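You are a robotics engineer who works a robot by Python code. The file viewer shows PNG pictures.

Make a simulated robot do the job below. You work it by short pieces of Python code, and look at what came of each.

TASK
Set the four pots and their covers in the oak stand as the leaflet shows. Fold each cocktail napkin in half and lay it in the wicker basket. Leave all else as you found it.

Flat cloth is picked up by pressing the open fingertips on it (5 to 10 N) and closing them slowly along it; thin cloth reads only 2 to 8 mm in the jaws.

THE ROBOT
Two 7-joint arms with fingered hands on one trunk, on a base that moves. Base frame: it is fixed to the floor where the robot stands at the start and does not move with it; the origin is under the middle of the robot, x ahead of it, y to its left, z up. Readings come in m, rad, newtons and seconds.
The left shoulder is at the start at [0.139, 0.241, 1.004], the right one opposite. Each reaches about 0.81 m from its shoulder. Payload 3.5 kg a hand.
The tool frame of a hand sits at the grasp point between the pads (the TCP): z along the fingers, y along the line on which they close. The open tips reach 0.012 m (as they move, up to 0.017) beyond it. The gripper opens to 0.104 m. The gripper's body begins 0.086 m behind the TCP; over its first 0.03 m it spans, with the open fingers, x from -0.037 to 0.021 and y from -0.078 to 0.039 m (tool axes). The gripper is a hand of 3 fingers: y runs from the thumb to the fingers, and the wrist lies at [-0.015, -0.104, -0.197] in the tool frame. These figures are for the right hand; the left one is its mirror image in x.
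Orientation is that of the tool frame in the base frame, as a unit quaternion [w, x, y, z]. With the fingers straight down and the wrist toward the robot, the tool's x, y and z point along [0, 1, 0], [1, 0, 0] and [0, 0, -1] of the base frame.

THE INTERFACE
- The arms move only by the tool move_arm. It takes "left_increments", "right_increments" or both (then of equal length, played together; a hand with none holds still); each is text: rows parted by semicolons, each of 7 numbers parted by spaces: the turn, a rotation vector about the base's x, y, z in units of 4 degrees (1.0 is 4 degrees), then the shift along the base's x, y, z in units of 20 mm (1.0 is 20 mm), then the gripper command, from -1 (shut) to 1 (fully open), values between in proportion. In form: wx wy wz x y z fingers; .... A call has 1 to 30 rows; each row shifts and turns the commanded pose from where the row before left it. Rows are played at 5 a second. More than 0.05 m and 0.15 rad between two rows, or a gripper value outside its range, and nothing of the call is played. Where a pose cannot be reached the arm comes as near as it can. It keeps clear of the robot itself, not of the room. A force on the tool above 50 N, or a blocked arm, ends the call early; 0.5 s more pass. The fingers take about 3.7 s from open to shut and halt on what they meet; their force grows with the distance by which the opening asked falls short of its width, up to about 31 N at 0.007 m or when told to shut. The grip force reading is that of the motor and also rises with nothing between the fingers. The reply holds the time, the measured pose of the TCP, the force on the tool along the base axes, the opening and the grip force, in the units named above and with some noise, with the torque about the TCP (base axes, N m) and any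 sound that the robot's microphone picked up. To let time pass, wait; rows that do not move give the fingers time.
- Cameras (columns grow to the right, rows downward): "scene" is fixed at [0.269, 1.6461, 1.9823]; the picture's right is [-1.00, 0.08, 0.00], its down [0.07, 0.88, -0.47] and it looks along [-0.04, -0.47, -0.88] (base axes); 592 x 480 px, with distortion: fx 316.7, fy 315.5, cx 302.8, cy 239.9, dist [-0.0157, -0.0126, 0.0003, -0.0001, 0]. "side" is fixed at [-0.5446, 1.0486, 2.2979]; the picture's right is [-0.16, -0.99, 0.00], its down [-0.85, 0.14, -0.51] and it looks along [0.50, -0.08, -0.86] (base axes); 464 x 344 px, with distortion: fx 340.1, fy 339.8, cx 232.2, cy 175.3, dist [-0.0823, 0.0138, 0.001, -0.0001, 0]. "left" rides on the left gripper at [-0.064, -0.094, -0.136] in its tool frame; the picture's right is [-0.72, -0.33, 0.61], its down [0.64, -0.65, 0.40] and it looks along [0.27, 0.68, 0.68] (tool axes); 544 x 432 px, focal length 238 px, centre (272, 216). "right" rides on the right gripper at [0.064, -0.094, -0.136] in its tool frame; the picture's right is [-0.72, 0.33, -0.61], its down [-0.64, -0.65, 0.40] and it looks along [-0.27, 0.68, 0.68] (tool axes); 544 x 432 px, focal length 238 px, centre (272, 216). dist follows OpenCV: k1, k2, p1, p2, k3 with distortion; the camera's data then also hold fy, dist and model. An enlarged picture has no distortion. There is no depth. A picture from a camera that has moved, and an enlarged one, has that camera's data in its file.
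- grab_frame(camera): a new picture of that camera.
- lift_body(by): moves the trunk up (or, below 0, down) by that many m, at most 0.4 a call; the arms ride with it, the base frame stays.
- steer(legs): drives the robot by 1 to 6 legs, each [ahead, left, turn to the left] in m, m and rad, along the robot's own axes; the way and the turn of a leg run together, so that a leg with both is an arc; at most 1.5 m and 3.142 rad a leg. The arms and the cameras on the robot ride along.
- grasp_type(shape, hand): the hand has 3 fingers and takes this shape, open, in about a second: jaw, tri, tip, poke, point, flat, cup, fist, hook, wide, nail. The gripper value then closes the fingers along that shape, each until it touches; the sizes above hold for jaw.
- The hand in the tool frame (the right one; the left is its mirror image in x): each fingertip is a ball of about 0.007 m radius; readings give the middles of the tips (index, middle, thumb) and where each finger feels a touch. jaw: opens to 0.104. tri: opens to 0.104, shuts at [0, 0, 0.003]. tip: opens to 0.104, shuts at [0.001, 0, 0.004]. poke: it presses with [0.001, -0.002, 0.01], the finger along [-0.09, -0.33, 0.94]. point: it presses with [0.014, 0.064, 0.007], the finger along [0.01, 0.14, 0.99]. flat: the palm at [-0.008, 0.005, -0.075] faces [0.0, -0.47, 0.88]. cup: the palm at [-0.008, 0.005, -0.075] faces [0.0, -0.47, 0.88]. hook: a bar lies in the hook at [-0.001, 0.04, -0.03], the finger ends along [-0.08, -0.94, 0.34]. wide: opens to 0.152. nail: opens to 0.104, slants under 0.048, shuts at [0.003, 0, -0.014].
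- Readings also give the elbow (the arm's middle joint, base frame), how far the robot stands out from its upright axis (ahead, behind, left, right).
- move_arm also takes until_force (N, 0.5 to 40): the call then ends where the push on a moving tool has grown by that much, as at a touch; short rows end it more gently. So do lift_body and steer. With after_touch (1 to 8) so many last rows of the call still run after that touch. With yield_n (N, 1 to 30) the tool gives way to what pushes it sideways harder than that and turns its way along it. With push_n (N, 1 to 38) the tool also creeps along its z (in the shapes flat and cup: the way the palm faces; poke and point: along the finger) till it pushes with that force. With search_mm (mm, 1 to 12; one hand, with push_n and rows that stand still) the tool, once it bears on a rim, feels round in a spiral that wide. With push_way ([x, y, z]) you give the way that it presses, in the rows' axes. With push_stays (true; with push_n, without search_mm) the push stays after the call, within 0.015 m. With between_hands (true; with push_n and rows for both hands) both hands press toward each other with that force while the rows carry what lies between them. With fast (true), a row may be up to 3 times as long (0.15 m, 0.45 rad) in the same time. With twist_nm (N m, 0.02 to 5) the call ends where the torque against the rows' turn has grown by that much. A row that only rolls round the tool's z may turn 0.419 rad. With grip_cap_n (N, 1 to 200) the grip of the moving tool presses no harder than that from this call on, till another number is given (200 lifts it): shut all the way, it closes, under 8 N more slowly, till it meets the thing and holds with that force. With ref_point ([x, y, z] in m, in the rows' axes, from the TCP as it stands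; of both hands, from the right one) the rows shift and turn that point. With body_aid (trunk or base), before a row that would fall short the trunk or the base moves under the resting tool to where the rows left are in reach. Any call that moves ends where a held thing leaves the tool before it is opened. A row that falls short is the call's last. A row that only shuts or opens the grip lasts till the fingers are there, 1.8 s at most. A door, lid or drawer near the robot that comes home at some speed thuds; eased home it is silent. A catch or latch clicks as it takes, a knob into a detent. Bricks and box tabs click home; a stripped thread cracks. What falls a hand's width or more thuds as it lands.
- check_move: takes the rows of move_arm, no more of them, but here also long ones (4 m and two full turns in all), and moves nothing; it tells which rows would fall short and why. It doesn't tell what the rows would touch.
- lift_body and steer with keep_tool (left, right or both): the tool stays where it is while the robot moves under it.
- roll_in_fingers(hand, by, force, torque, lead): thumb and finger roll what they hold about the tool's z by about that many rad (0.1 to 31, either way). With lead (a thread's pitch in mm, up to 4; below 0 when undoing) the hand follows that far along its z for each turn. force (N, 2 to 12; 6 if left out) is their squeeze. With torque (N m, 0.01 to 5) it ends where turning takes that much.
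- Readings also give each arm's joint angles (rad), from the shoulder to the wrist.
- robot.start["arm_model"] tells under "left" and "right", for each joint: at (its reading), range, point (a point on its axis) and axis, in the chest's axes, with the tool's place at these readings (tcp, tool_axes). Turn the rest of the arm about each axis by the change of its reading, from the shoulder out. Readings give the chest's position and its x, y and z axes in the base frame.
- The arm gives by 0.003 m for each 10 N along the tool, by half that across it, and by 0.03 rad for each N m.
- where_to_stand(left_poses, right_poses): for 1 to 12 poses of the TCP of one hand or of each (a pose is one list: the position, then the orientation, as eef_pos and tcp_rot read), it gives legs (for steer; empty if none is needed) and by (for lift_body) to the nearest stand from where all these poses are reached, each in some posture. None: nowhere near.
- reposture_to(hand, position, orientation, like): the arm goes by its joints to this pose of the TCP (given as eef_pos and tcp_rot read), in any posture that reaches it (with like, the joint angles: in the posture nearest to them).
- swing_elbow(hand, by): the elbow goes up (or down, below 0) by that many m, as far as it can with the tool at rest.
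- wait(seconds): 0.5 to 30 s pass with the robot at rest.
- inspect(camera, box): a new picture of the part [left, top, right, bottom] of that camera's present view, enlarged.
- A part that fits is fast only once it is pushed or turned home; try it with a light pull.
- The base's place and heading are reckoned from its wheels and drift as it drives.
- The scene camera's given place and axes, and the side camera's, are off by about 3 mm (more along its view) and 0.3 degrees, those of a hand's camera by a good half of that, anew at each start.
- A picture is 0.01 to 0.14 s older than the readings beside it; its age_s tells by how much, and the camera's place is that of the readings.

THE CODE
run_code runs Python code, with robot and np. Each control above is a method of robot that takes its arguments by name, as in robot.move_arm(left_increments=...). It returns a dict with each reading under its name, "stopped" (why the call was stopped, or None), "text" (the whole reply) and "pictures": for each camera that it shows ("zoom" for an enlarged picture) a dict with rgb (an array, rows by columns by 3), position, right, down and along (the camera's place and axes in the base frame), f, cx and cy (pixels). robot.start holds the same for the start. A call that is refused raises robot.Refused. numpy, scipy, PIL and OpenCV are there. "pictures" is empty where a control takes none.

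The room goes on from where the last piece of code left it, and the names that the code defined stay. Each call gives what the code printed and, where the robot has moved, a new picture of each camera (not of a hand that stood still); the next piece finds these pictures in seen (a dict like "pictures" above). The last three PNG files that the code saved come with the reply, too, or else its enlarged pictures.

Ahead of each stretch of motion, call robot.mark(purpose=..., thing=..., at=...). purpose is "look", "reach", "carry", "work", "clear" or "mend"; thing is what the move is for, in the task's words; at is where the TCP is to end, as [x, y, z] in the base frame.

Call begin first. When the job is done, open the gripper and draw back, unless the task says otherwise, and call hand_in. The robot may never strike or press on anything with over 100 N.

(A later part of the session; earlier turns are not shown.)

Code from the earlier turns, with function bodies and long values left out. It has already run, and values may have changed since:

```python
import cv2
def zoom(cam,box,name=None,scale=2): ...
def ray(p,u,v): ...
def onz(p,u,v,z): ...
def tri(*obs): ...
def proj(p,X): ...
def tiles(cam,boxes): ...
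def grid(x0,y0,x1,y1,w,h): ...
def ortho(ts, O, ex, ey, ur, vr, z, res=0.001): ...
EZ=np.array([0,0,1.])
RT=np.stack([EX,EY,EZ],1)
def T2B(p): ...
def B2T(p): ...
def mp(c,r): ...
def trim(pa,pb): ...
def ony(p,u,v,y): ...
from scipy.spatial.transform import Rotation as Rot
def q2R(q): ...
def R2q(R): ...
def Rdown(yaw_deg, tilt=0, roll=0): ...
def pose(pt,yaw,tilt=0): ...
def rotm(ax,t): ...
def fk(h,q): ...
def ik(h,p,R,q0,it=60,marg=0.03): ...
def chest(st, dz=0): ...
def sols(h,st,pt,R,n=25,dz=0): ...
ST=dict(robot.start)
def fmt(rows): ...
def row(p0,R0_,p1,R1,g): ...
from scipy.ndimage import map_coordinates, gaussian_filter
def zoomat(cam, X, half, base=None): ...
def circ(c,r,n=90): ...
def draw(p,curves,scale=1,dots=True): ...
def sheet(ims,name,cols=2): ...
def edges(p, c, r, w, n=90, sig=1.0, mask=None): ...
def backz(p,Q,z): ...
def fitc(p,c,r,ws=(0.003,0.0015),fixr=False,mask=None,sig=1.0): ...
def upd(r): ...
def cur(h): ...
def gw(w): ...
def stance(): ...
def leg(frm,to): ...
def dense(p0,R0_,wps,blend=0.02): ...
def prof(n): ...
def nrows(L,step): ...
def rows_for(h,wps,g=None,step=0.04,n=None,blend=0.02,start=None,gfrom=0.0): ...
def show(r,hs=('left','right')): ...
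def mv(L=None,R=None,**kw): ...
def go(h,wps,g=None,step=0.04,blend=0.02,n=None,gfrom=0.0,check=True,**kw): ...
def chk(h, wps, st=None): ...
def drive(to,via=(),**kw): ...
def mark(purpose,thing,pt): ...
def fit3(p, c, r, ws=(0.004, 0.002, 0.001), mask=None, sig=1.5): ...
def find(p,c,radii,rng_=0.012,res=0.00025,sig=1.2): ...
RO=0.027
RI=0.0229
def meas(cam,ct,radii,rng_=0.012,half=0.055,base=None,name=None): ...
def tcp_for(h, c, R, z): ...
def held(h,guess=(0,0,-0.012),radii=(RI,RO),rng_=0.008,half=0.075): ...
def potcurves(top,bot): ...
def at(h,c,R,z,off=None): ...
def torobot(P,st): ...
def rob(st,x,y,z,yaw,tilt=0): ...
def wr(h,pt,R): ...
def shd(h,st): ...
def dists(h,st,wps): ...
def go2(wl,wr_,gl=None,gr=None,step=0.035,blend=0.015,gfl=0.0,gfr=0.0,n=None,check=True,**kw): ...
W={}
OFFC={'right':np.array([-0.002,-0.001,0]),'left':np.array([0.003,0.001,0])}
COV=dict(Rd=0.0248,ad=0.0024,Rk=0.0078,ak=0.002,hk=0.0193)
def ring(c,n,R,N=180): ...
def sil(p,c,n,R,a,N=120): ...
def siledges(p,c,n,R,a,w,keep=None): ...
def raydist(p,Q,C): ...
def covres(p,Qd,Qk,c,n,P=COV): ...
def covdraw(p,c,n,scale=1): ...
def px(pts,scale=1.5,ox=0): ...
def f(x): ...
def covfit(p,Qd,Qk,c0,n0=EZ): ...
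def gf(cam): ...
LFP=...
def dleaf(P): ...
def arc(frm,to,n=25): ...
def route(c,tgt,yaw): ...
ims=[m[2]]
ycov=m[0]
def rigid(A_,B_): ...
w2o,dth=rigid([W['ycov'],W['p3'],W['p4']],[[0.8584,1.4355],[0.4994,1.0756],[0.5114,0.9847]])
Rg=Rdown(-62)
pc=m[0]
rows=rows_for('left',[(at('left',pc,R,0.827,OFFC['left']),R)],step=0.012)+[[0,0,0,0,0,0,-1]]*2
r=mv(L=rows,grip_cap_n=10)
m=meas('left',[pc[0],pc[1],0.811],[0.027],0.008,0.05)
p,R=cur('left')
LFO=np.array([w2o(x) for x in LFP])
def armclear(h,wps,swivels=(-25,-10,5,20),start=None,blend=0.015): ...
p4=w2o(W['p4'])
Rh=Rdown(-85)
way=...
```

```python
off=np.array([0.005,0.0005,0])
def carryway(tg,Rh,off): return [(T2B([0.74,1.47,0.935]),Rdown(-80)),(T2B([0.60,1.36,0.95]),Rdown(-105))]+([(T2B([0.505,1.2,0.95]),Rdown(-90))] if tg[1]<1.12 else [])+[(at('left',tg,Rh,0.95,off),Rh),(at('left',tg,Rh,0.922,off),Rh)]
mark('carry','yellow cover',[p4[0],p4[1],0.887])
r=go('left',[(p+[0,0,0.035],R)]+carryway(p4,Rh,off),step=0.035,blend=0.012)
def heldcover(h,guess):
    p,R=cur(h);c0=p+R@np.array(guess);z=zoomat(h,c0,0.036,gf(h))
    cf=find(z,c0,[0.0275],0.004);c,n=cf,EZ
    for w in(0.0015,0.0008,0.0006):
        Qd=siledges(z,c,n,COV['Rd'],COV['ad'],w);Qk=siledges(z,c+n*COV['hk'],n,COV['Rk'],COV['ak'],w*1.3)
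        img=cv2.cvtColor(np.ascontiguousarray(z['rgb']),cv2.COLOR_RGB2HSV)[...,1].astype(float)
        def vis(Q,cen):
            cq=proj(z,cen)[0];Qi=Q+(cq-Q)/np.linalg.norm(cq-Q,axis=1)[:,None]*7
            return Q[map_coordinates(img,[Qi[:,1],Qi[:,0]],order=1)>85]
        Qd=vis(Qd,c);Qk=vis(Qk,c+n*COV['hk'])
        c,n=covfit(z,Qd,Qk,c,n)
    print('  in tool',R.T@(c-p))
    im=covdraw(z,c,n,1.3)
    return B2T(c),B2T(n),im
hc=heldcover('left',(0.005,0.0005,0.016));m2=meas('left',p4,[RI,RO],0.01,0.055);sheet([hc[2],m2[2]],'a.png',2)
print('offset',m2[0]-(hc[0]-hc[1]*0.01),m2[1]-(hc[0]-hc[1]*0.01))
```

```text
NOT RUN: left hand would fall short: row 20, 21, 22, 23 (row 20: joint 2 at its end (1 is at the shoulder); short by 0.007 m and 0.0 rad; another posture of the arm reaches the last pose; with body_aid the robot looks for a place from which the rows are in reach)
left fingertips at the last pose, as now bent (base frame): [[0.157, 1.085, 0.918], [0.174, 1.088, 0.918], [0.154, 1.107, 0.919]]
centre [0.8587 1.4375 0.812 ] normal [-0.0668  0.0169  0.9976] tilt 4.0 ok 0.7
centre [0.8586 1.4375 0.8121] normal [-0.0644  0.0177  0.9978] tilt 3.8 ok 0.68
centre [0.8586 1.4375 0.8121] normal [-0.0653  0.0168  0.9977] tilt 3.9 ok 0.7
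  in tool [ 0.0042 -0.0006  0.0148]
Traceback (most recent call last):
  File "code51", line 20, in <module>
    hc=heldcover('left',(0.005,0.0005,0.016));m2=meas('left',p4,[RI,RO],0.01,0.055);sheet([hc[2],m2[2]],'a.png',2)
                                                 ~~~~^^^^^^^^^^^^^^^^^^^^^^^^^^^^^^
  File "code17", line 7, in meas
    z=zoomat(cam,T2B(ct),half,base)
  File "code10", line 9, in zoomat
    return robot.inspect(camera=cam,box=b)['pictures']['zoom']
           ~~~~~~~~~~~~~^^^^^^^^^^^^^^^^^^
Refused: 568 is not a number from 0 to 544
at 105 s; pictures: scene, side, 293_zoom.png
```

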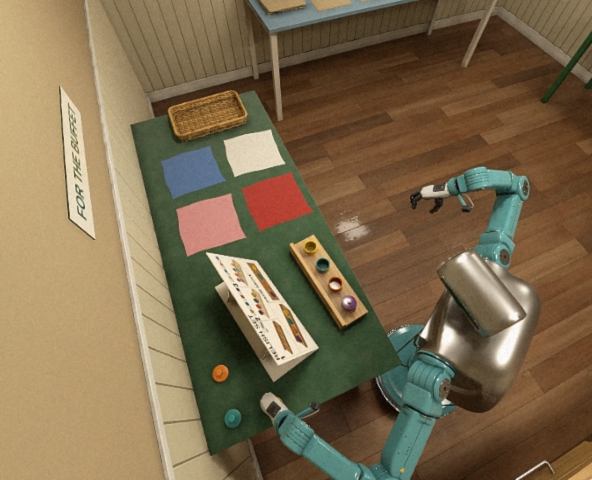

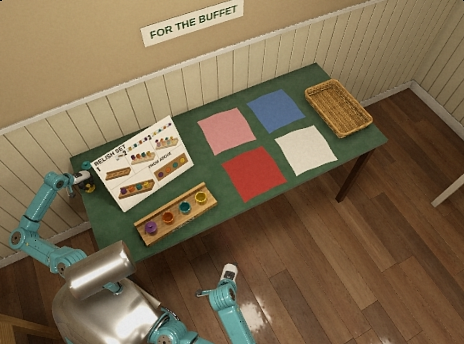

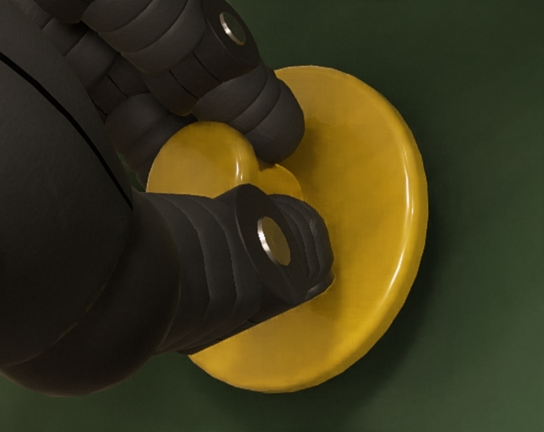

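```python
def ck(h,wps,**kw):
    rows=rows_for(h,wps,**kw)
    if len(rows)>30: return 'too long %d'%len(rows)
    return robot.check_move(**{h+'_increments':fmt(rows)})['text'].split('\n')[0][:230]
p,R=cur('left')
for yaw in(-60,-85,-110,-125):
  for zc_ in (0.935,):
    Rh=Rdown(yaw)
    way=[(p+[0,0,0.035],R),(T2B([0.74,1.47,0.90]),Rdown(-80)),(T2B([0.60,1.36,0.93]),Rdown(-105)),(T2B([0.515,1.2,0.94]),Rdown((yaw-100)/2)),(at('left',p4,Rh,0.94,off),Rh),(at('left',p4,Rh,0.887,off),Rh)]
    print(yaw,ck('left',way,step=0.04,blend=0.012))
s=stance()
for nm,pt,Rr in [('via',[0.74,1.47,0.935],Rdown(-80)),('via2',[0.60,1.36,0.95],Rdown(-105)),('p4',[p4[0],p4[1],0.922],Rdown(-85))]:
    print(nm)
    for q,el,wr_ in sorted(sols('left',s,pt,Rr,n=30),key=lambda x:x[1][2])[::2]: print('  ',q.round(2),el.round(2))
```

```text
-60 left hand would fall short: row 18, 19, 20, 21 (row 18: joint 2 at its end (1 is at the shoulder); short by 0.037 m and 0.052 rad; another posture of the arm reaches the last pose; with body_aid the robot looks for a place from wh
-85 left hand would fall short: row 18, 19, 20, 21 (row 18: joint 2 at its end (1 is at the shoulder); short by 0.012 m and 0.0 rad; another posture of the arm reaches the last pose; with body_aid the robot looks for a place from whic
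-110 left hand would fall short: row 19, 20, 21 (row 19: joint 2 at its end (1 is at the shoulder); short by 0.037 m and 0.017 rad; another posture of the arm reaches the last pose; with body_aid the robot looks for a place from which 
-125 left hand would fall short: row 18, 19, 20, 21 (row 18: joint 2 at its end (1 is at the shoulder); short by 0.005 m and 0.0 rad; another posture of the arm reaches the last pose; with body_aid the robot looks for a place from whic
via
   [ 2.76  1.94 -1.67  2.11  1.74 -1.67 -0.06] [0.66 1.76 0.94]
   [-1.05  1.17  1.93  2.11  1.88 -1.41 -0.12] [0.64 1.8  1.  ]
   [ 1.81  2.03 -1.04  2.11 -1.19  1.28  2.97] [0.62 1.81 1.03]
   [ 1.59  2.1  -0.93  2.11  2.04 -1.16 -0.23] [0.61 1.81 1.06]
   [ 2.36 -0.03  1.39  2.11  1.54  1.97  0.8 ] [0.57 1.35 1.14]
   [ 2.42 -0.04  1.44  2.11  1.51  1.9   0.8 ] [0.56 1.36 1.16]
   [ 0.88  2.53 -0.81  2.11 -0.35  0.69  2.28] [0.54 1.76 1.22]
via2
   [ 1.11  0.96  0.15  2.31  1.72 -1.98  0.26] [0.71 1.58 0.9 ]
   [ 1.03  1.33  0.03  2.31 -1.29  1.59 -2.97] [0.72 1.66 0.97]
   [ 1.03  1.34  0.03  2.31 -1.29  1.59 -2.97] [0.72 1.66 0.97]
   [-1.09  1.58  2.02  2.31  1.94 -1.36  0.09] [0.7  1.7  1.02]
   [ 2.56  1.56 -1.63  2.31  1.95 -1.35  0.09] [0.7  1.7  1.02]
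   [ 2.85  1.56 -1.92  2.31  1.95 -1.35  0.09] [0.7  1.7  1.02]
   [ 0.31  1.59  0.62  2.31  1.95 -1.34  0.08] [0.7  1.7  1.02]
   [ 0.8   2.02 -0.1   2.31 -0.91  0.93  2.97] [0.65 1.74 1.13]
   [ 0.65  2.53 -0.27  2.31 -0.21  0.62  2.3 ] [0.56 1.71 1.24]
p4
   [ 1.63 -0.04 -0.5   1.19  0.5  -1.7   0.21] [0.54 1.31 0.95]
   [ 1.8   0.15 -0.92  1.19 -2.24  1.52 -2.72] [0.59 1.32 0.99]
   [ 1.98  0.24 -1.28  1.19  1.19 -1.33  0.53] [0.61 1.34 1.03]
   [ 2.08  0.26 -1.46  1.19  1.33 -1.23  0.57] [0.61 1.35 1.06]
   [ 2.62  0.03 -2.5   1.19 -0.73  0.63 -2.8 ] [0.53 1.36 1.18]
at 105 s; pictures: scene, side
```

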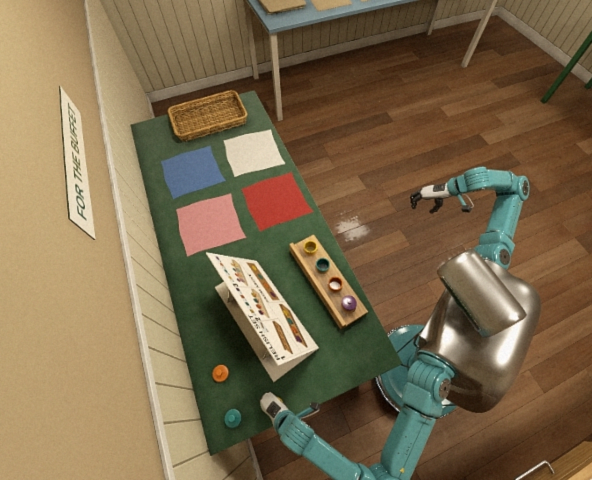

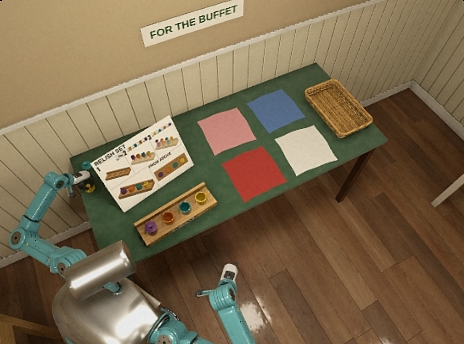

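```python
mark('carry','yellow cover',[p4[0],p4[1],0.887])
r=go('left',[(p+[0,0,0.035],R),(T2B([0.74,1.47,0.94]),Rdown(-80)),(T2B([0.615,1.375,0.965]),Rdown(-103))],step=0.035,blend=0.012)
def chestnow(): return np.array(ST['chest position']),np.array(ST['chest axes']).T
def simrep(h,pt,Rr,like):
    c,Rc=chestnow();q0=np.array(ST[h+'_joint angles']);q1,e=ik(h,Rc.T@(T2B(pt)-c),Rc.T@Rr,like);print('target q',q1.round(2),'err',round(e,4))
    for t in np.linspace(0,1,7):
        pp_,RR,pts,_=fk(h,q0+(q1-q0)*t);print('  ',B2T(c+Rc@pp_).round(3),'tilt %.0f'%np.degrees(np.arccos(-(Rc@RR)[2,2])),'elb',B2T(c+Rc@pts[3]).round(2))
    return q1
q=np.array(ST['left_joint angles']);like=q.copy();like[0]=2.1;like[2]=q[0]+q[2]-2.1
q1=simrep('left',[0.575,1.33,0.965],Rdown(-103),like)
```

```text
t=107.6 stopped: None
  left T [0.615  1.3743 0.9653] yaw -102.8 z [ 0.002  0.001 -1.   ] F [0.7, -0.1, -0.2] w 0.0068 g 9.5 elb [0.7  1.7  1.01] q [-0.26  1.54  1.29  2.28  1.98 -1.44  0.08]
  > left_touch: [[-0.0017, 0.0032, 0.0027], [0.0083, 0.0053, 0.0027], [0.0024, -0.0095, 0.0007]]
  > left joints allow a turn about the tool's z of: [3.142, -2.967]
target q [ 2.09  1.4  -1.09  2.32  1.88 -1.4   0.3 ] err 0.0
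   [0.615 1.374 0.965] tilt 1 elb [0.7  1.7  1.01]
   [0.613 1.37  0.963] tilt 2 elb [0.7  1.7  1.01]
   [0.607 1.363 0.961] tilt 4 elb [0.71 1.7  1.  ]
   [0.598 1.353 0.961] tilt 5 elb [0.71 1.68 1.  ]
   [0.588 1.343 0.961] tilt 5 elb [0.72 1.67 1.  ]
   [0.579 1.335 0.963] tilt 3 elb [0.72 1.66 1.01]
   [0.575 1.33  0.965] tilt 0 elb [0.72 1.65 1.03]
at 108 s; pictures: scene, left, side
```

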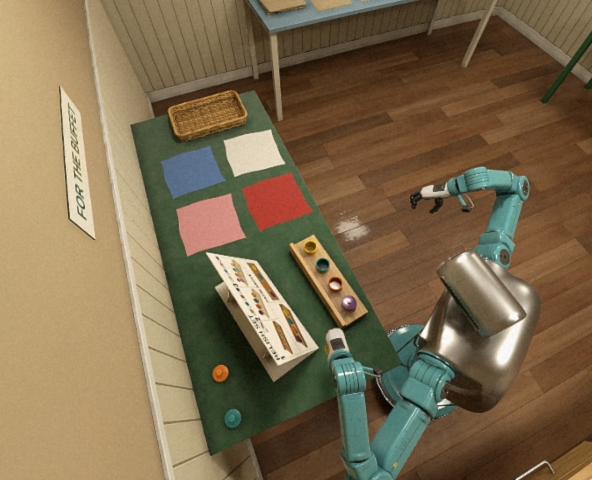

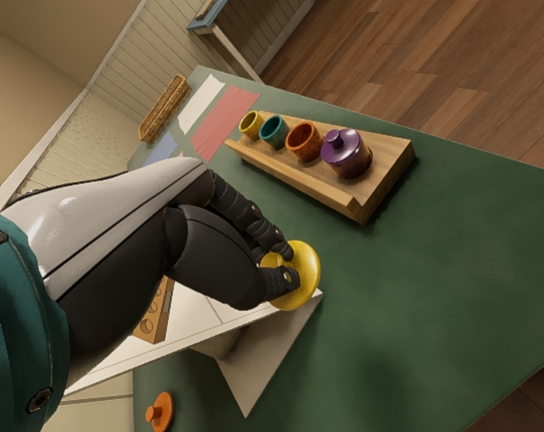

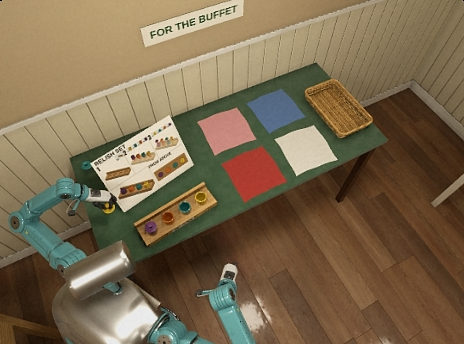

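```python
OP={}
for n in('p2','p3','p4'): OP[n]=meas('left',w2o(W[n]),[RI,RO],0.012,0.06)[0]
r=upd(robot.reposture_to(hand='left',position=[float(x) for x in T2B([0.575,1.33,0.965])],orientation=R2q(Rdown(-103)),like=[float(x) for x in q1]));show(r,['left'])
```

```text
left at z: [0.489  1.1615 0.868 ] r 0.0228 1.0 | free: [0.4886 1.1599 0.8668] 1.0
left at z: [0.4965 1.0727 0.868 ] r 0.0227 0.97 | free: [0.496  1.0701 0.8665] 0.89
left at z: [0.5055 0.984  0.868 ] r 0.0226 0.81 | free: [0.5048 0.9787 0.8655] 0.74
Traceback (most recent call last):
  File "code54", line 4, in <module>
    r=upd(robot.reposture_to(hand='left',position=[float(x) for x in T2B([0.575,1.33,0.965])],orientation=R2q(Rdown(-103)),like=[float(x) for x in q1]));show(r,['left'])
          ~~~~~~~~~~~~~~~~~~^^^^^^^^^^^^^^^^^^^^^^^^^^^^^^^^^^^^^^^^^^^^^^^^^^^^^^^^^^^^^^^^^^^^^^^^^^^^^^^^^^^^^^^^^^^^^^^^^^^^^^^^^^^^^^^^^^^^^^^^^^^
Refused: it found no way there; nothing moved
at 108 s; pictures: scene, side, 305_zoom.png, 307_zoom.png, 309_zoom.png
```

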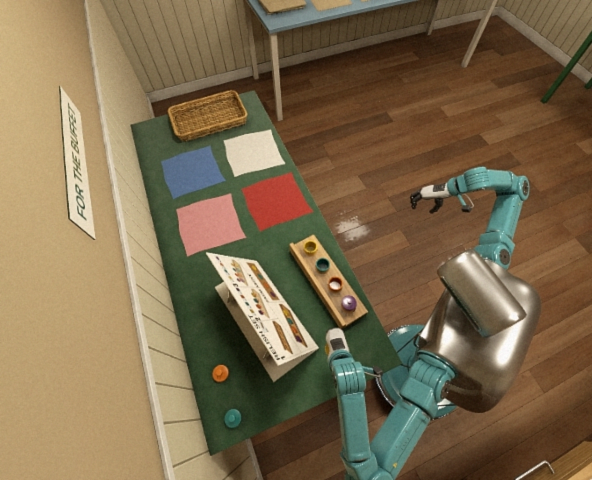

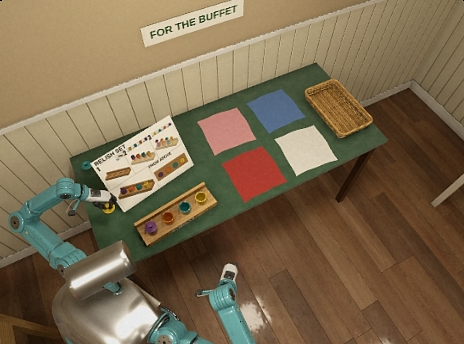

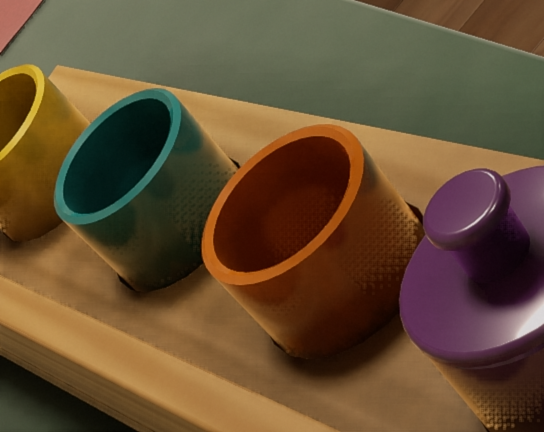

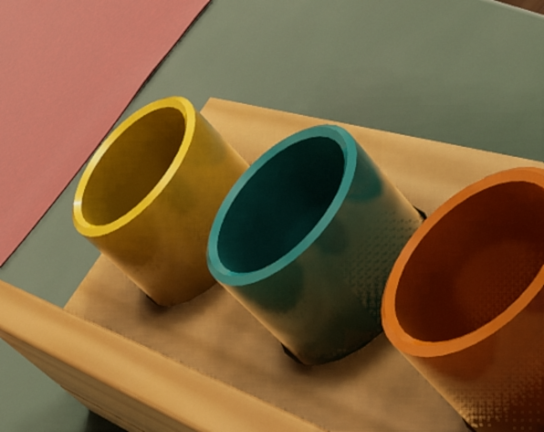

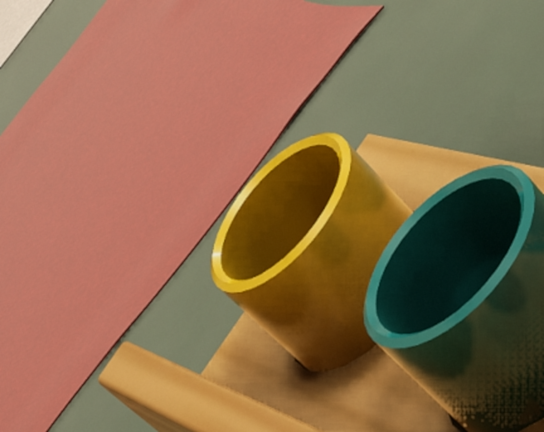

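```python
p4=np.array([0.5053,0.982,0.868]);off=np.array([0.0042,-0.0006,0])
for yaw in(-70,-90,-110):
  for via in ([0.505,1.2,0.95],[0.56,1.22,0.93],[0.47,1.25,1.0]):
    Rh=Rdown(yaw)
    way=[(T2B(via),Rdown((yaw-103)/2)),(at('left',p4,Rh,0.945,off),Rh),(at('left',p4,Rh,0.887,off),Rh)]
    print(yaw,via,ck('left',way,step=0.035,blend=0.012))
print(chk('left',[([p4[0],p4[1],0.93],Rdown(-85))]))
print(chk('left',[([0.505,1.2,0.95],Rdown(-90)),([p4[0],p4[1],0.93],Rdown(-85))]))
```

```text
-70 [0.505, 1.2, 0.95] every row is in reach
-70 [0.56, 1.22, 0.93] every row is in reach
-70 [0.47, 1.25, 1.0] every row is in reach
-90 [0.505, 1.2, 0.95] every row is in reach
-90 [0.56, 1.22, 0.93] every row is in reach
-90 [0.47, 1.25, 1.0] every row is in reach
-110 [0.505, 1.2, 0.95] every row is in reach
-110 [0.56, 1.22, 0.93] every row is in reach
-110 [0.47, 1.25, 1.0] every row is in reach
every row is in reach
every row is in reach
at 108 s; pictures: scene, side
```

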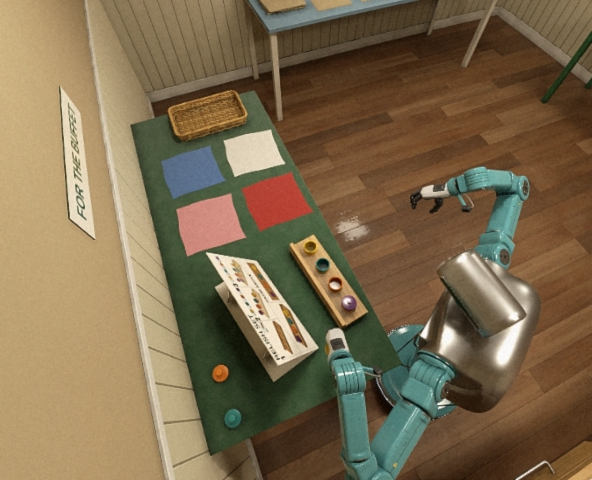

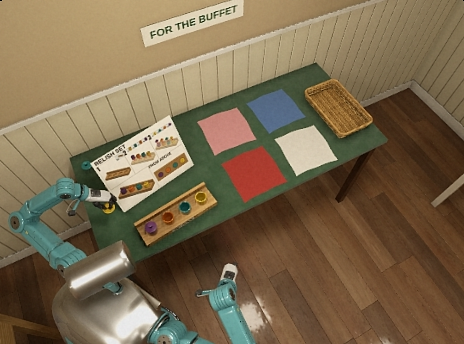

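```python
r=go('left',[(T2B([0.53,1.26,0.96]),Rdown(-93))],step=0.03)
Rh=Rdown(-80)
way=[(T2B([0.495,1.15,0.95]),Rdown(-82)),(at('left',p4,Rh,0.945,off),Rh),(at('left',p4,Rh,0.922,off),Rh)]
print(ck('left',way,step=0.035,blend=0.012));print(armclear('left',way,swivels=(-35,-25,-10,5)))
```

```text
t=109.7 stopped: None
  left T [0.5304 1.26   0.9595] yaw -93.3 z [-0.005 -0.003 -1.   ] F [0.5, -0.7, -0.4] w 0.0071 g 9.7 elb [0.71 1.59 1.12] q [-0.39  2.05  1.25  2.3   1.74 -1.13  0.7 ]
  > left_touch: [[-0.003, 0.0026, 0.0023], [0.0081, 0.0052, 0.0038], [0.002, -0.0086, 0.0008]]
  > left joints allow a turn about the tool's z of: [2.443, -1.396]
left hand would fall short: row 7, 8, 9, 10, 11 (row 7: joint 2 at its end (1 is at the shoulder); short by 0.029 m and 0.0 rad; another posture of the arm reaches the last pose; with body_aid the robot looks for a place from whic
{-35: (0.023, 'elbow', [0.5, 1.16, 0.95]), -25: (0.032, 'elbow', [0.5, 1.13, 0.95]), -10: (0.054, 'elbow', [0.5, 1.12, 0.95]), 5: (0.085, 'elbow', [0.5, 1.1, 0.95])}
at 110 s; pictures: scene, left, side
```

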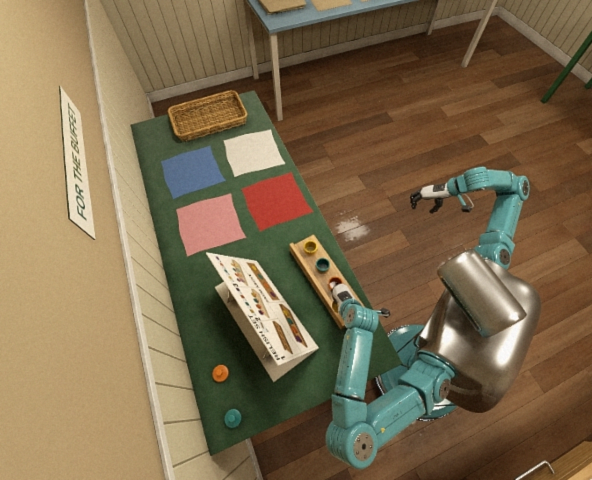

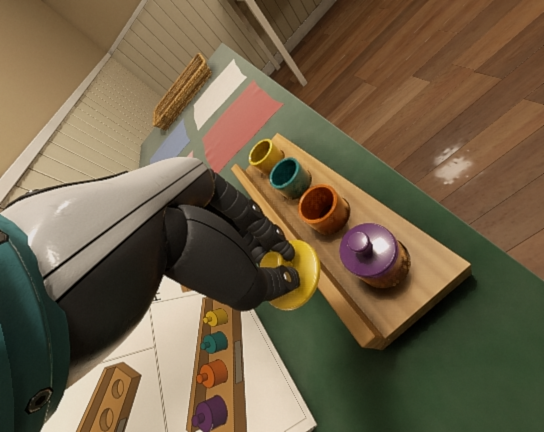

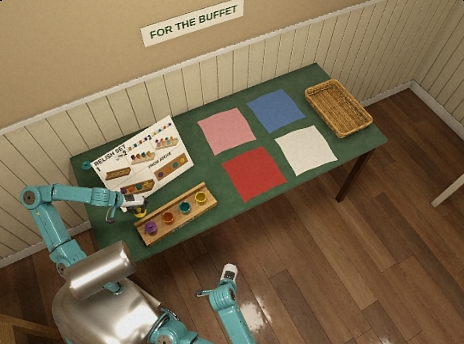

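```python
q1=simrep('left',[p4[0],p4[1],0.97],Rdown(-80),[2.08,0.26,-1.46,1.19,1.33,-1.23,0.57])
q1=simrep('left',[0.50,1.15,0.97],Rdown(-85),[2.1,0.7,-1.3,1.9,1.5,-1.23,0.57])
fw=[(T2B([0.505,1.2,0.95]),Rdown(-90)),(at('left',p4,Rh,0.945,off),Rh),(at('left',p4,Rh,0.922,off),Rh)]
for back,yaw in [([0.615,1.375,0.965],-103),([0.57,1.32,0.96],-100),([0.58,1.33,0.93],-110),([0.63,1.39,0.95],-103)]:
    print(back,ck('left',[(T2B(back),Rdown(yaw))]+fw,step=0.035,blend=0.004))
for yaw,tilt in [(-100,0),(-130,0),(-150,0),(-100,15),(-125,15)]:
    Rt_=Rdown(yaw,tilt);print(yaw,tilt,ck('left',[(at('left',p4,Rt_,0.945,off),Rt_),(at('left',p4,Rt_,0.887,off),Rt_)],step=0.035,blend=0.01))
```

```text
target q [ 2.18  0.21 -1.44  1.12  1.35 -1.32  0.63] err 0.0001
   [0.53 1.26 0.96] tilt 0 elb [0.71 1.59 1.12]
   [0.682 1.281 0.99 ] tilt 13 elb [0.71 1.68 1.07]
   [0.766 1.294 0.954] tilt 29 elb [0.71 1.69 0.98]
   [0.757 1.228 0.898] tilt 42 elb [0.71 1.62 0.91]
   [0.669 1.115 0.885] tilt 44 elb [0.7  1.51 0.9 ]
   [0.559 1.028 0.912] tilt 30 elb [0.67 1.4  0.97]
   [0.505 0.982 0.97 ] tilt 0 elb [0.59 1.34 1.09]
target q [ 2.21  0.69 -1.36  1.97  1.43 -1.44  0.91] err 0.0
   [0.53 1.26 0.96] tilt 0 elb [0.71 1.59 1.12]
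   [0.631 1.289 0.977] tilt 6 elb [0.7  1.67 1.09]
   [0.677 1.305 0.966] tilt 17 elb [0.7  1.7  1.03]
   [0.667 1.278 0.947] tilt 27 elb [0.72 1.67 0.97]
   [0.612 1.223 0.946] tilt 29 elb [0.73 1.59 0.95]
   [0.54  1.176 0.958] tilt 20 elb [0.72 1.51 0.99]
   [0.5  1.15 0.97] tilt 0 elb [0.69 1.45 1.08]
[0.615, 1.375, 0.965] left hand would fall short: row 15, 16, 17, 18 (row 15: joint 2 at its end (1 is at the shoulder); short by 0.013 m and 0.017 rad; another posture of the arm reaches the last pose; with body_aid the robot looks for a place from wh
[0.57, 1.32, 0.96] left hand would fall short: row 11, 12, 13, 14 (row 11: joint 2 at its end (1 is at the shoulder); short by 0.015 m and 0.017 rad; another posture of the arm reaches the last pose; with body_aid the robot looks for a place from wh
[0.58, 1.33, 0.93] left hand would fall short: row 12, 13, 14, 15 (row 12: joint 2 at its end (1 is at the shoulder); short by 0.014 m and 0.0 rad; another posture of the arm reaches the last pose; with body_aid the robot looks for a place from whic
[0.63, 1.39, 0.95] left hand would fall short: row 16, 17, 18, 19 (row 16: joint 2 at its end (1 is at the shoulder); short by 0.011 m and 0.0 rad; another posture of the arm reaches the last pose; with body_aid the robot looks for a place from whic
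-100 0 left hand would fall short: row 7, 8, 9 (row 7: joint 2 at its end (1 is at the shoulder); short by 0.026 m and 0.017 rad; another posture of the arm reaches the last pose; with body_aid the robot looks for a place from which the 
-130 0 left hand would fall short: row 7, 8, 9 (row 7: joint 2 at its end (1 is at the shoulder); short by 0.025 m and 0.052 rad; another posture of the arm reaches the last pose; with body_aid the robot looks for a place from which the 
-150 0 left hand would fall short: row 7, 8, 9, 10 (row 7: joint 2 at its end (1 is at the shoulder); short by 0.012 m and 0.035 rad; the last pose is in reach with the trunk moved by -0.05 m; with body_aid the robot looks for a place fr
-100 15 left hand would fall short: row 8, 9 (row 8: joint 2 at its end (1 is at the shoulder); short by 0.015 m and 0.017 rad; another posture of the arm reaches the last pose; with body_aid the robot looks for a place from which the row
-125 15 left hand would fall short: row 8, 9 (row 8: joint 2 at its end (1 is at the shoulder); short by 0.016 m and 0.035 rad; another posture of the arm reaches the last pose; with body_aid the robot looks for a place from which the row
at 110 s; pictures: scene, side
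```

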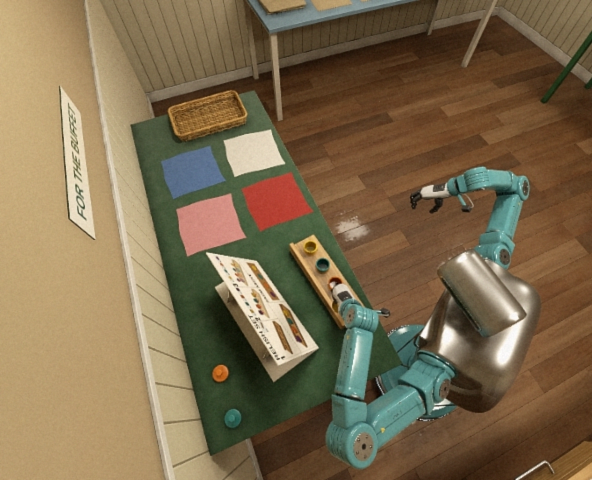

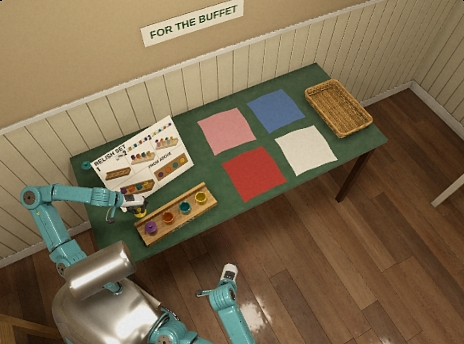

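```python
mark('mend','yellow cover',[0.615,1.375,0.965])
r=go('left',[(T2B([0.615,1.375,0.965]),Rdown(-103))],step=0.03)
fw=[(T2B([0.50,1.22,0.955]),Rdown(-90)),(at('left',p4,Rh,0.945,off),Rh),(at('left',p4,Rh,0.922,off),Rh)]
print(robot.check_move(left_increments=fmt(rows_for('left',fw,step=0.035,blend=0.012)))['text'])
```

```text
t=111.7 stopped: None
  left T [0.615  1.3755 0.9655] yaw -103.0 z [ 0.001  0.002 -1.   ] F [0.2, -0.5, -0.6] w 0.0078 g 10.4 elb [0.7  1.7  1.01] q [-0.24  1.54  1.26  2.28  1.98 -1.45  0.08]
  > left_touch: [[-0.003, 0.0019, 0.002], [0.0079, 0.0053, 0.0032], [0.001, -0.0099, 0.0006]]
  > left joints allow a turn about the tool's z of: [3.142, -2.793]
every row is in reach
left fingertips at the last pose, as now bent (base frame): [[0.155, 1.082, 0.918], [0.173, 1.087, 0.918], [0.152, 1.102, 0.92]]
at 112 s; pictures: scene, left, side
```

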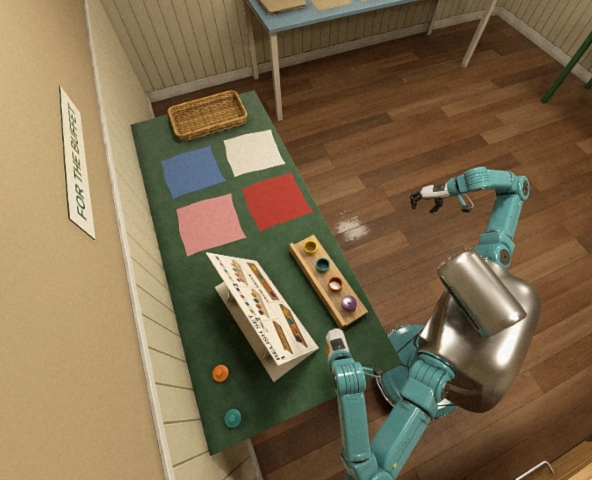

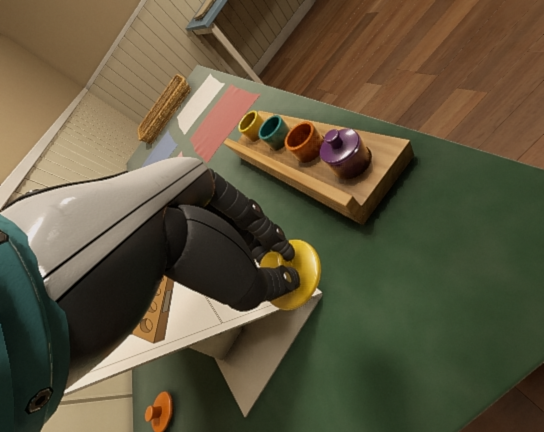

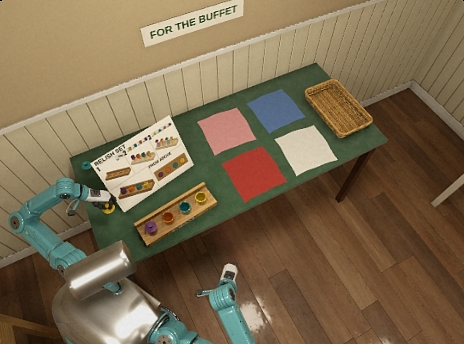

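```python
mark('carry','yellow cover',[p4[0],p4[1],0.887])
r=go('left',fw,step=0.035,blend=0.012)
print(r['left_fingertips'])
hc=heldcover('left',(0.0045,0.0,0.015));m2=meas('left',p4,[RI,RO],0.01,0.055);sheet([hc[2],m2[2]],'a.png',2)
print('offset',m2[0]-(hc[0]-hc[1]*0.01),m2[1]-(hc[0]-hc[1]*0.01))
```

```text
t=117.5 stopped: stopped in row 16 (left hand): the arm was blocked; the commanded pose is now the measured one
  left T [0.5032 1.0721 0.9475] yaw -84.4 z [-0.03  -0.047 -0.998] F [0.4, 0.1, -0.2] w 0.0068 g 9.8 elb [0.67 1.42 1.09] q [-0.88  2.58  1.57  1.72  1.41 -1.21  0.86]
  > left_touch: [[-0.0034, 0.004, 0.0012], [0.0091, 0.0054, 0.0027], [0.0013, -0.0098, 0.0016]]
  > left joints allow a turn about the tool's z of: [0.698, 0.0]
  > stops so far: 1
  > stopped in row 16 (left hand): the arm was blocked; the commanded pose is now the measured one
[[-0.0059, 0.0064, 0.0039], [0.0106, 0.0088, 0.0039], [-0.0007, -0.0134, 0.0037]]
centre [0.5074 1.0717 0.9319] normal [-0.0076  0.054   0.9985] tilt 3.1 ok 0.56
centre [0.5075 1.0716 0.932 ] normal [-0.0219  0.0673  0.9975] tilt 4.1 ok 0.63
centre [0.5076 1.0717 0.9321] normal [-0.0252  0.0692  0.9973] tilt 4.2 ok 0.61
  in tool [0.0048 0.0002 0.0152]
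left at z: [0.506  0.9831 0.868 ] r 0.0228 0.74 | free: [0.5063 0.9824 0.8673] 0.69
offset [-0.0018 -0.0879 -0.0542] [-0.0016 -0.0886 -0.0549]
at 118 s; pictures: scene, left, side, a.png
```

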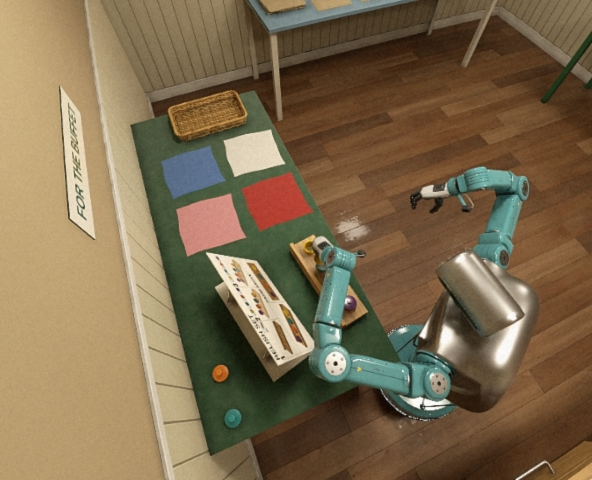

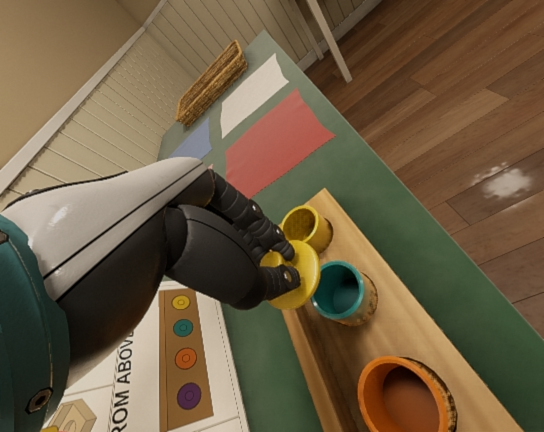

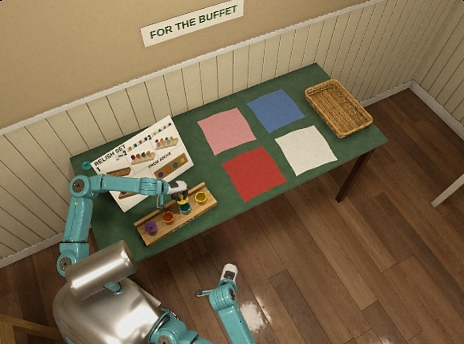

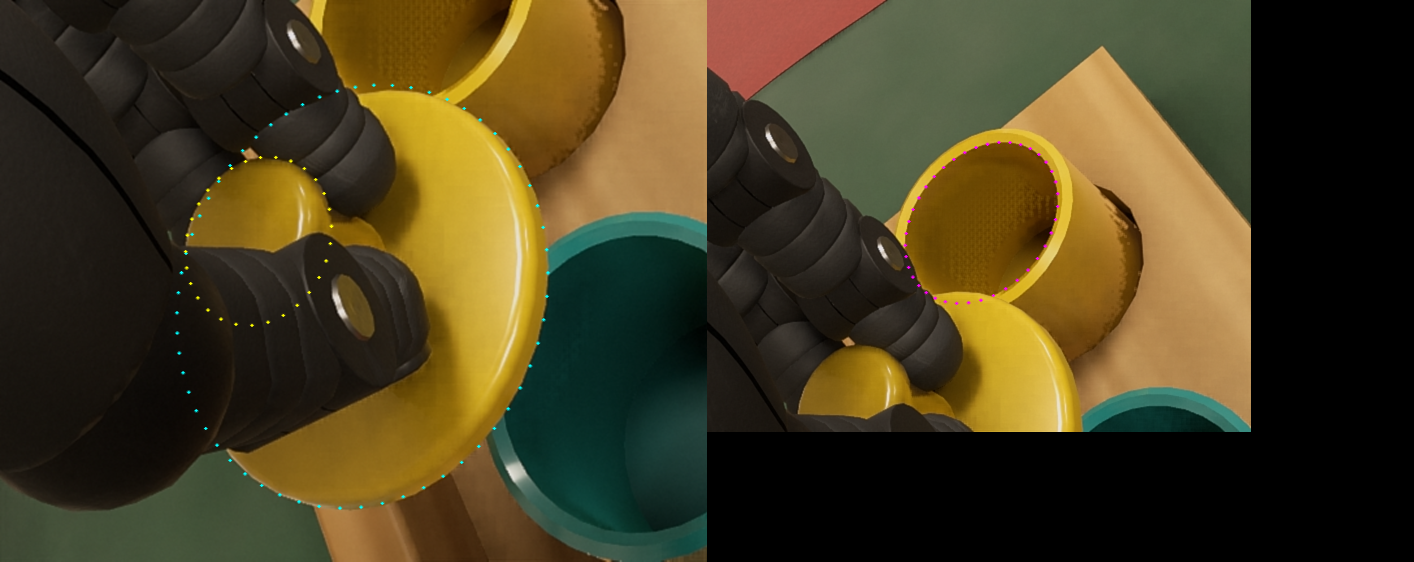

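```python
s=stance();print(s)
mark('carry','yellow cover',[p4[0],p4[1],0.887])
r=drive((s[0]-0.008,s[1]-0.112,s[2]))
m2=meas('left',[0.506,0.983,0.868],[RI,RO],0.015,0.06);sheet([m2[2]],'a.png',1)
```

```text
[  0.1489   1.5894 -62.0496]
t=119.0 stopped: None
  left T [0.4937 0.9554 0.9469] yaw -84.5 z [-0.03  -0.047 -0.998] F [0.7, -0.4, -0.7] w 0.0068 g 10.0 elb [0.66 1.3  1.09] q [-0.88  2.58  1.57  1.72  1.41 -1.21  0.86]
  right T [0.0719 0.9626 0.9892] yaw -47.0 z [ 0.003  0.005 -1.   ] F [0.5, -0.3, -0.4] w 0.0476 g 0.0 elb [-0.25  1.06  1.04] q [ 2.56  1.47 -1.4   2.34  1.8  -1.58  0.68]
  > left_touch: [[-0.0026, 0.0039, 0.0011], [0.0083, 0.0051, 0.0035], [0.0006, -0.0093, 0.0011]]
  > stops so far: 1
stance [  0.1409   1.4723 -62.2157] [-0.3411, 1.4392, -0.76] [-0.2512, 1.3557, 1.0062] [0.68, 0.24, 0.44, 0.6]
left at z: [0.5057 0.9812 0.868 ] r 0.0229 1.0 | free: [0.5058 0.9811 0.8679] 1.0
at 119 s; pictures: scene, right, left, side, a.png
```

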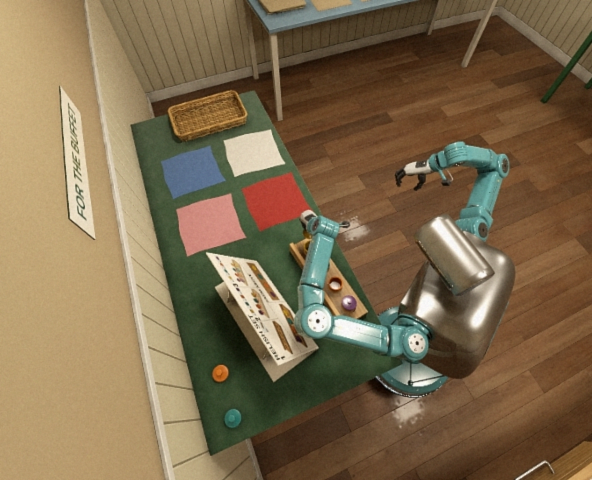

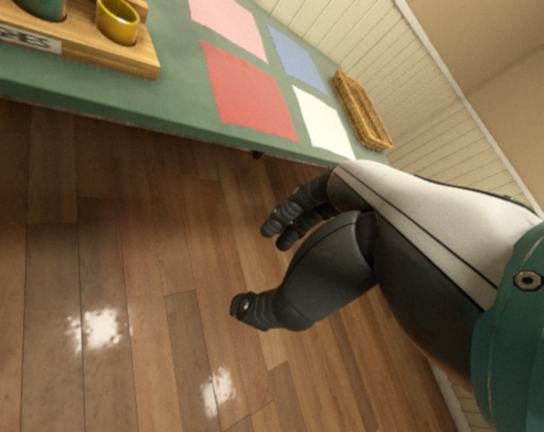

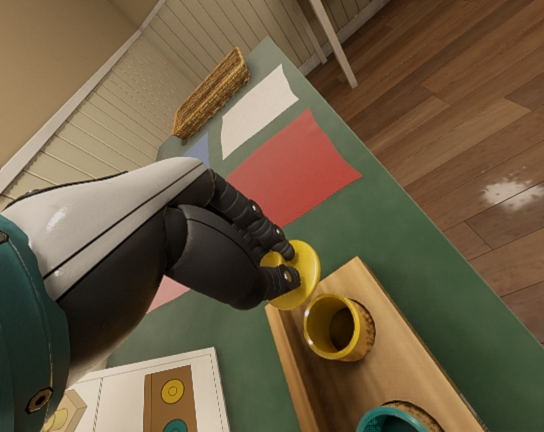

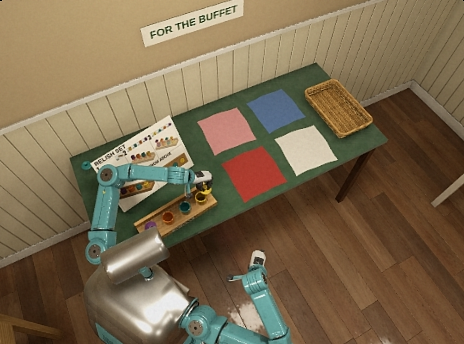

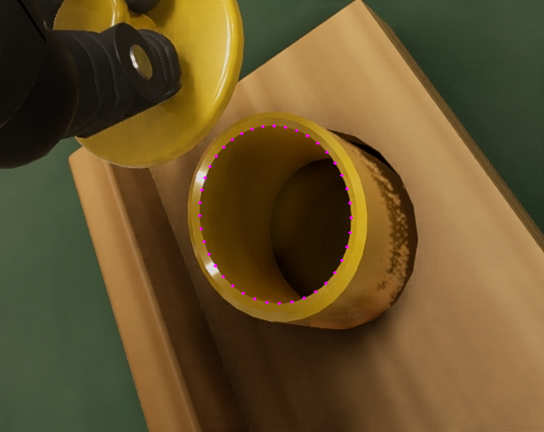

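```python
p4=m2[0];off=np.array([0.0051,0.0003,0]);Rh=Rdown(-85)
r=go('left',[(at('left',p4,Rh,0.915,off),Rh)],step=0.015)
hc=heldcover('left',(0.0048,0.0,0.015));m2=meas('left',p4,[RI,RO],0.004,0.055);sheet([hc[2],m2[2]],'a.png',2)
print('offset',m2[0]-(hc[0]-hc[1]*0.01),p4-(hc[0]-hc[1]*0.01))
```

```text
NOT RUN: left hand would fall short: row 1 (row 1: joint 2 at its end (1 is at the shoulder); short by 0.005 m and 0.0 rad; another posture of the arm reaches the last pose; with body_aid the robot looks for a place from which the rows are in reach)
left fingertips at the last pose, as now bent (base frame): [[0.155, 1.083, 0.911], [0.171, 1.087, 0.912], [0.151, 1.103, 0.912]]
centre [0.498  0.955  0.9311] normal [0.0135 0.0279 0.9995] tilt 1.8 ok 0.56
centre [0.4982 0.9548 0.9308] normal [-0.0018  0.0328  0.9995] tilt 1.9 ok 0.55
centre [0.4983 0.9548 0.9309] normal [-0.011   0.0402  0.9991] tilt 2.4 ok 0.6
  in tool [0.005  0.0003 0.0158]
left at z: [0.5057 0.9812 0.868 ] r 0.0229 1.0 | free: [0.5057 0.9812 0.8679] 1.0
offset [ 0.0073  0.0268 -0.0529] [ 0.0073  0.0268 -0.0529]
at 119 s; pictures: scene, side, a.png
```

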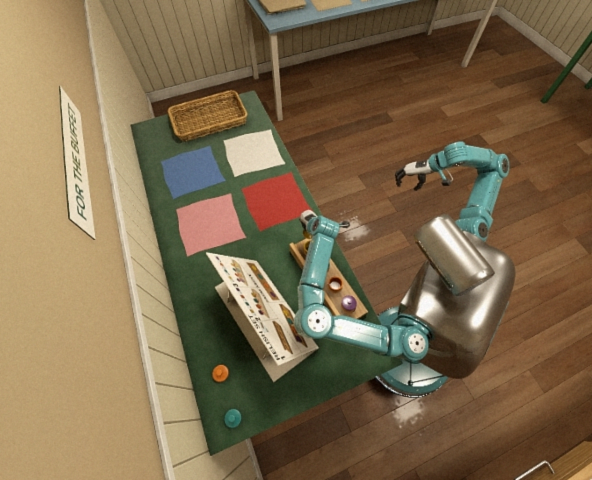

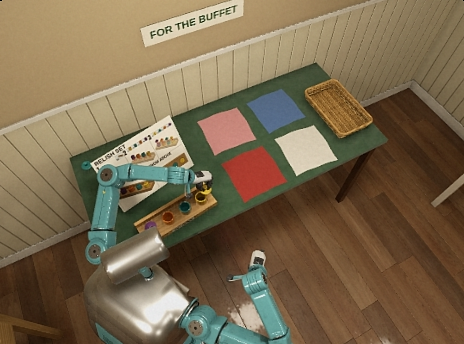

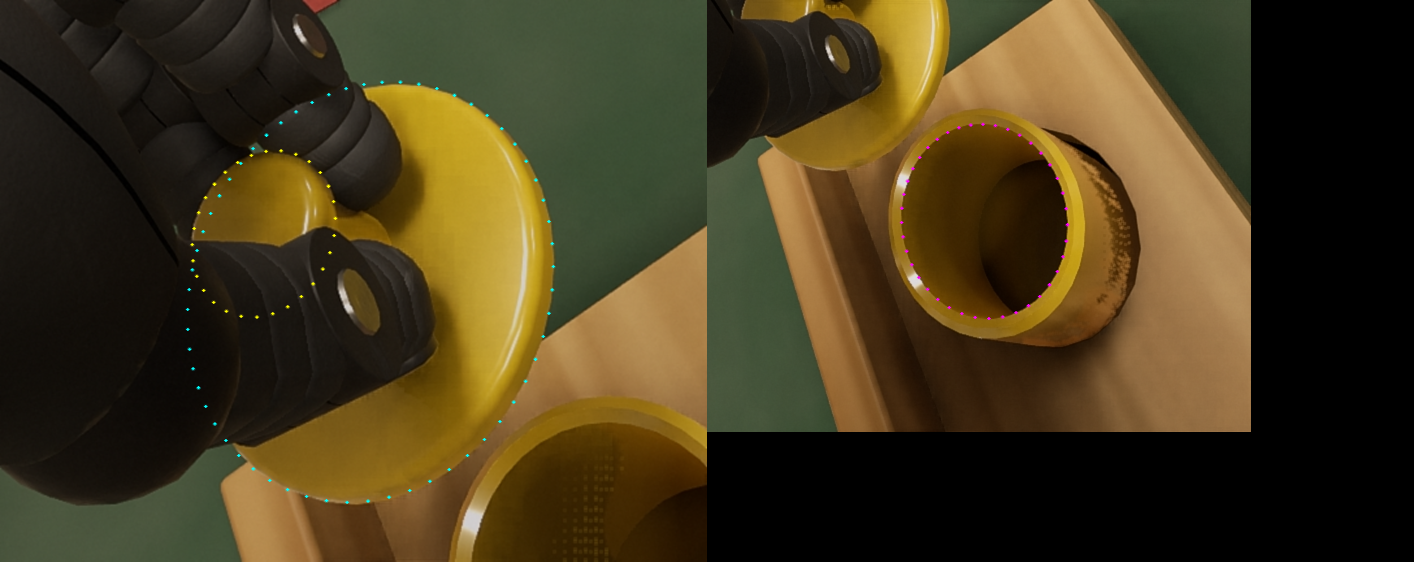

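```python
Rh=Rdown(-85,1)
print(chk('left',[(B2T(at('left',p4,Rh,0.915,off)),Rh),(B2T(at('left',p4,Rh,0.88,off)),Rh)]))
r=go('left',[(at('left',p4,Rh,0.915,off),Rh)],n=2)
if r:
    hc=heldcover('left',(0.0048,0.0,0.015));m2=meas('left',p4,[RI,RO],0.004,0.055);sheet([hc[2],m2[2]],'a.png',2)
    print('offset',m2[0]-(hc[0]-hc[1]*0.01),p4-(hc[0]-hc[1]*0.01))
```

```text
every row is in reach
t=120.0 stopped: None
  left T [0.5008 0.9807 0.9152] yaw -85.1 z [-0.002 -0.018 -1.   ] F [0.5, 0.1, -0.2] w 0.0071 g 9.6 elb [0.67 1.32 1.09] q [-0.85  2.51  1.47  1.85  1.39 -1.16  0.91]
  > left_touch: [[-0.0024, 0.0028, 0.0015], [0.0089, 0.0048, 0.0027], [0.0021, -0.0093, 0.0011]]
  > left joints allow a turn about the tool's z of: [1.047, -0.175]
  > stops so far: 1
centre [0.5056 0.9806 0.8999] normal [-0.0381  0.0332  0.9987] tilt 2.9 ok 0.57
centre [0.5056 0.9806 0.9001] normal [-0.0441  0.0399  0.9982] tilt 3.4 ok 0.67
centre [0.5057 0.9806 0.9001] normal [-0.0465  0.0421  0.998 ] tilt 3.6 ok 0.67
  in tool [0.0049 0.0003 0.0151]
left at z: [0.5057 0.9808 0.868 ] r 0.023 0.58 | free: [0.5054 0.9813 0.8689] 0.56
offset [-0.0004  0.0007 -0.0221] [-0.0004  0.001  -0.0221]
at 120 s; pictures: scene, left, side, a.png
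```

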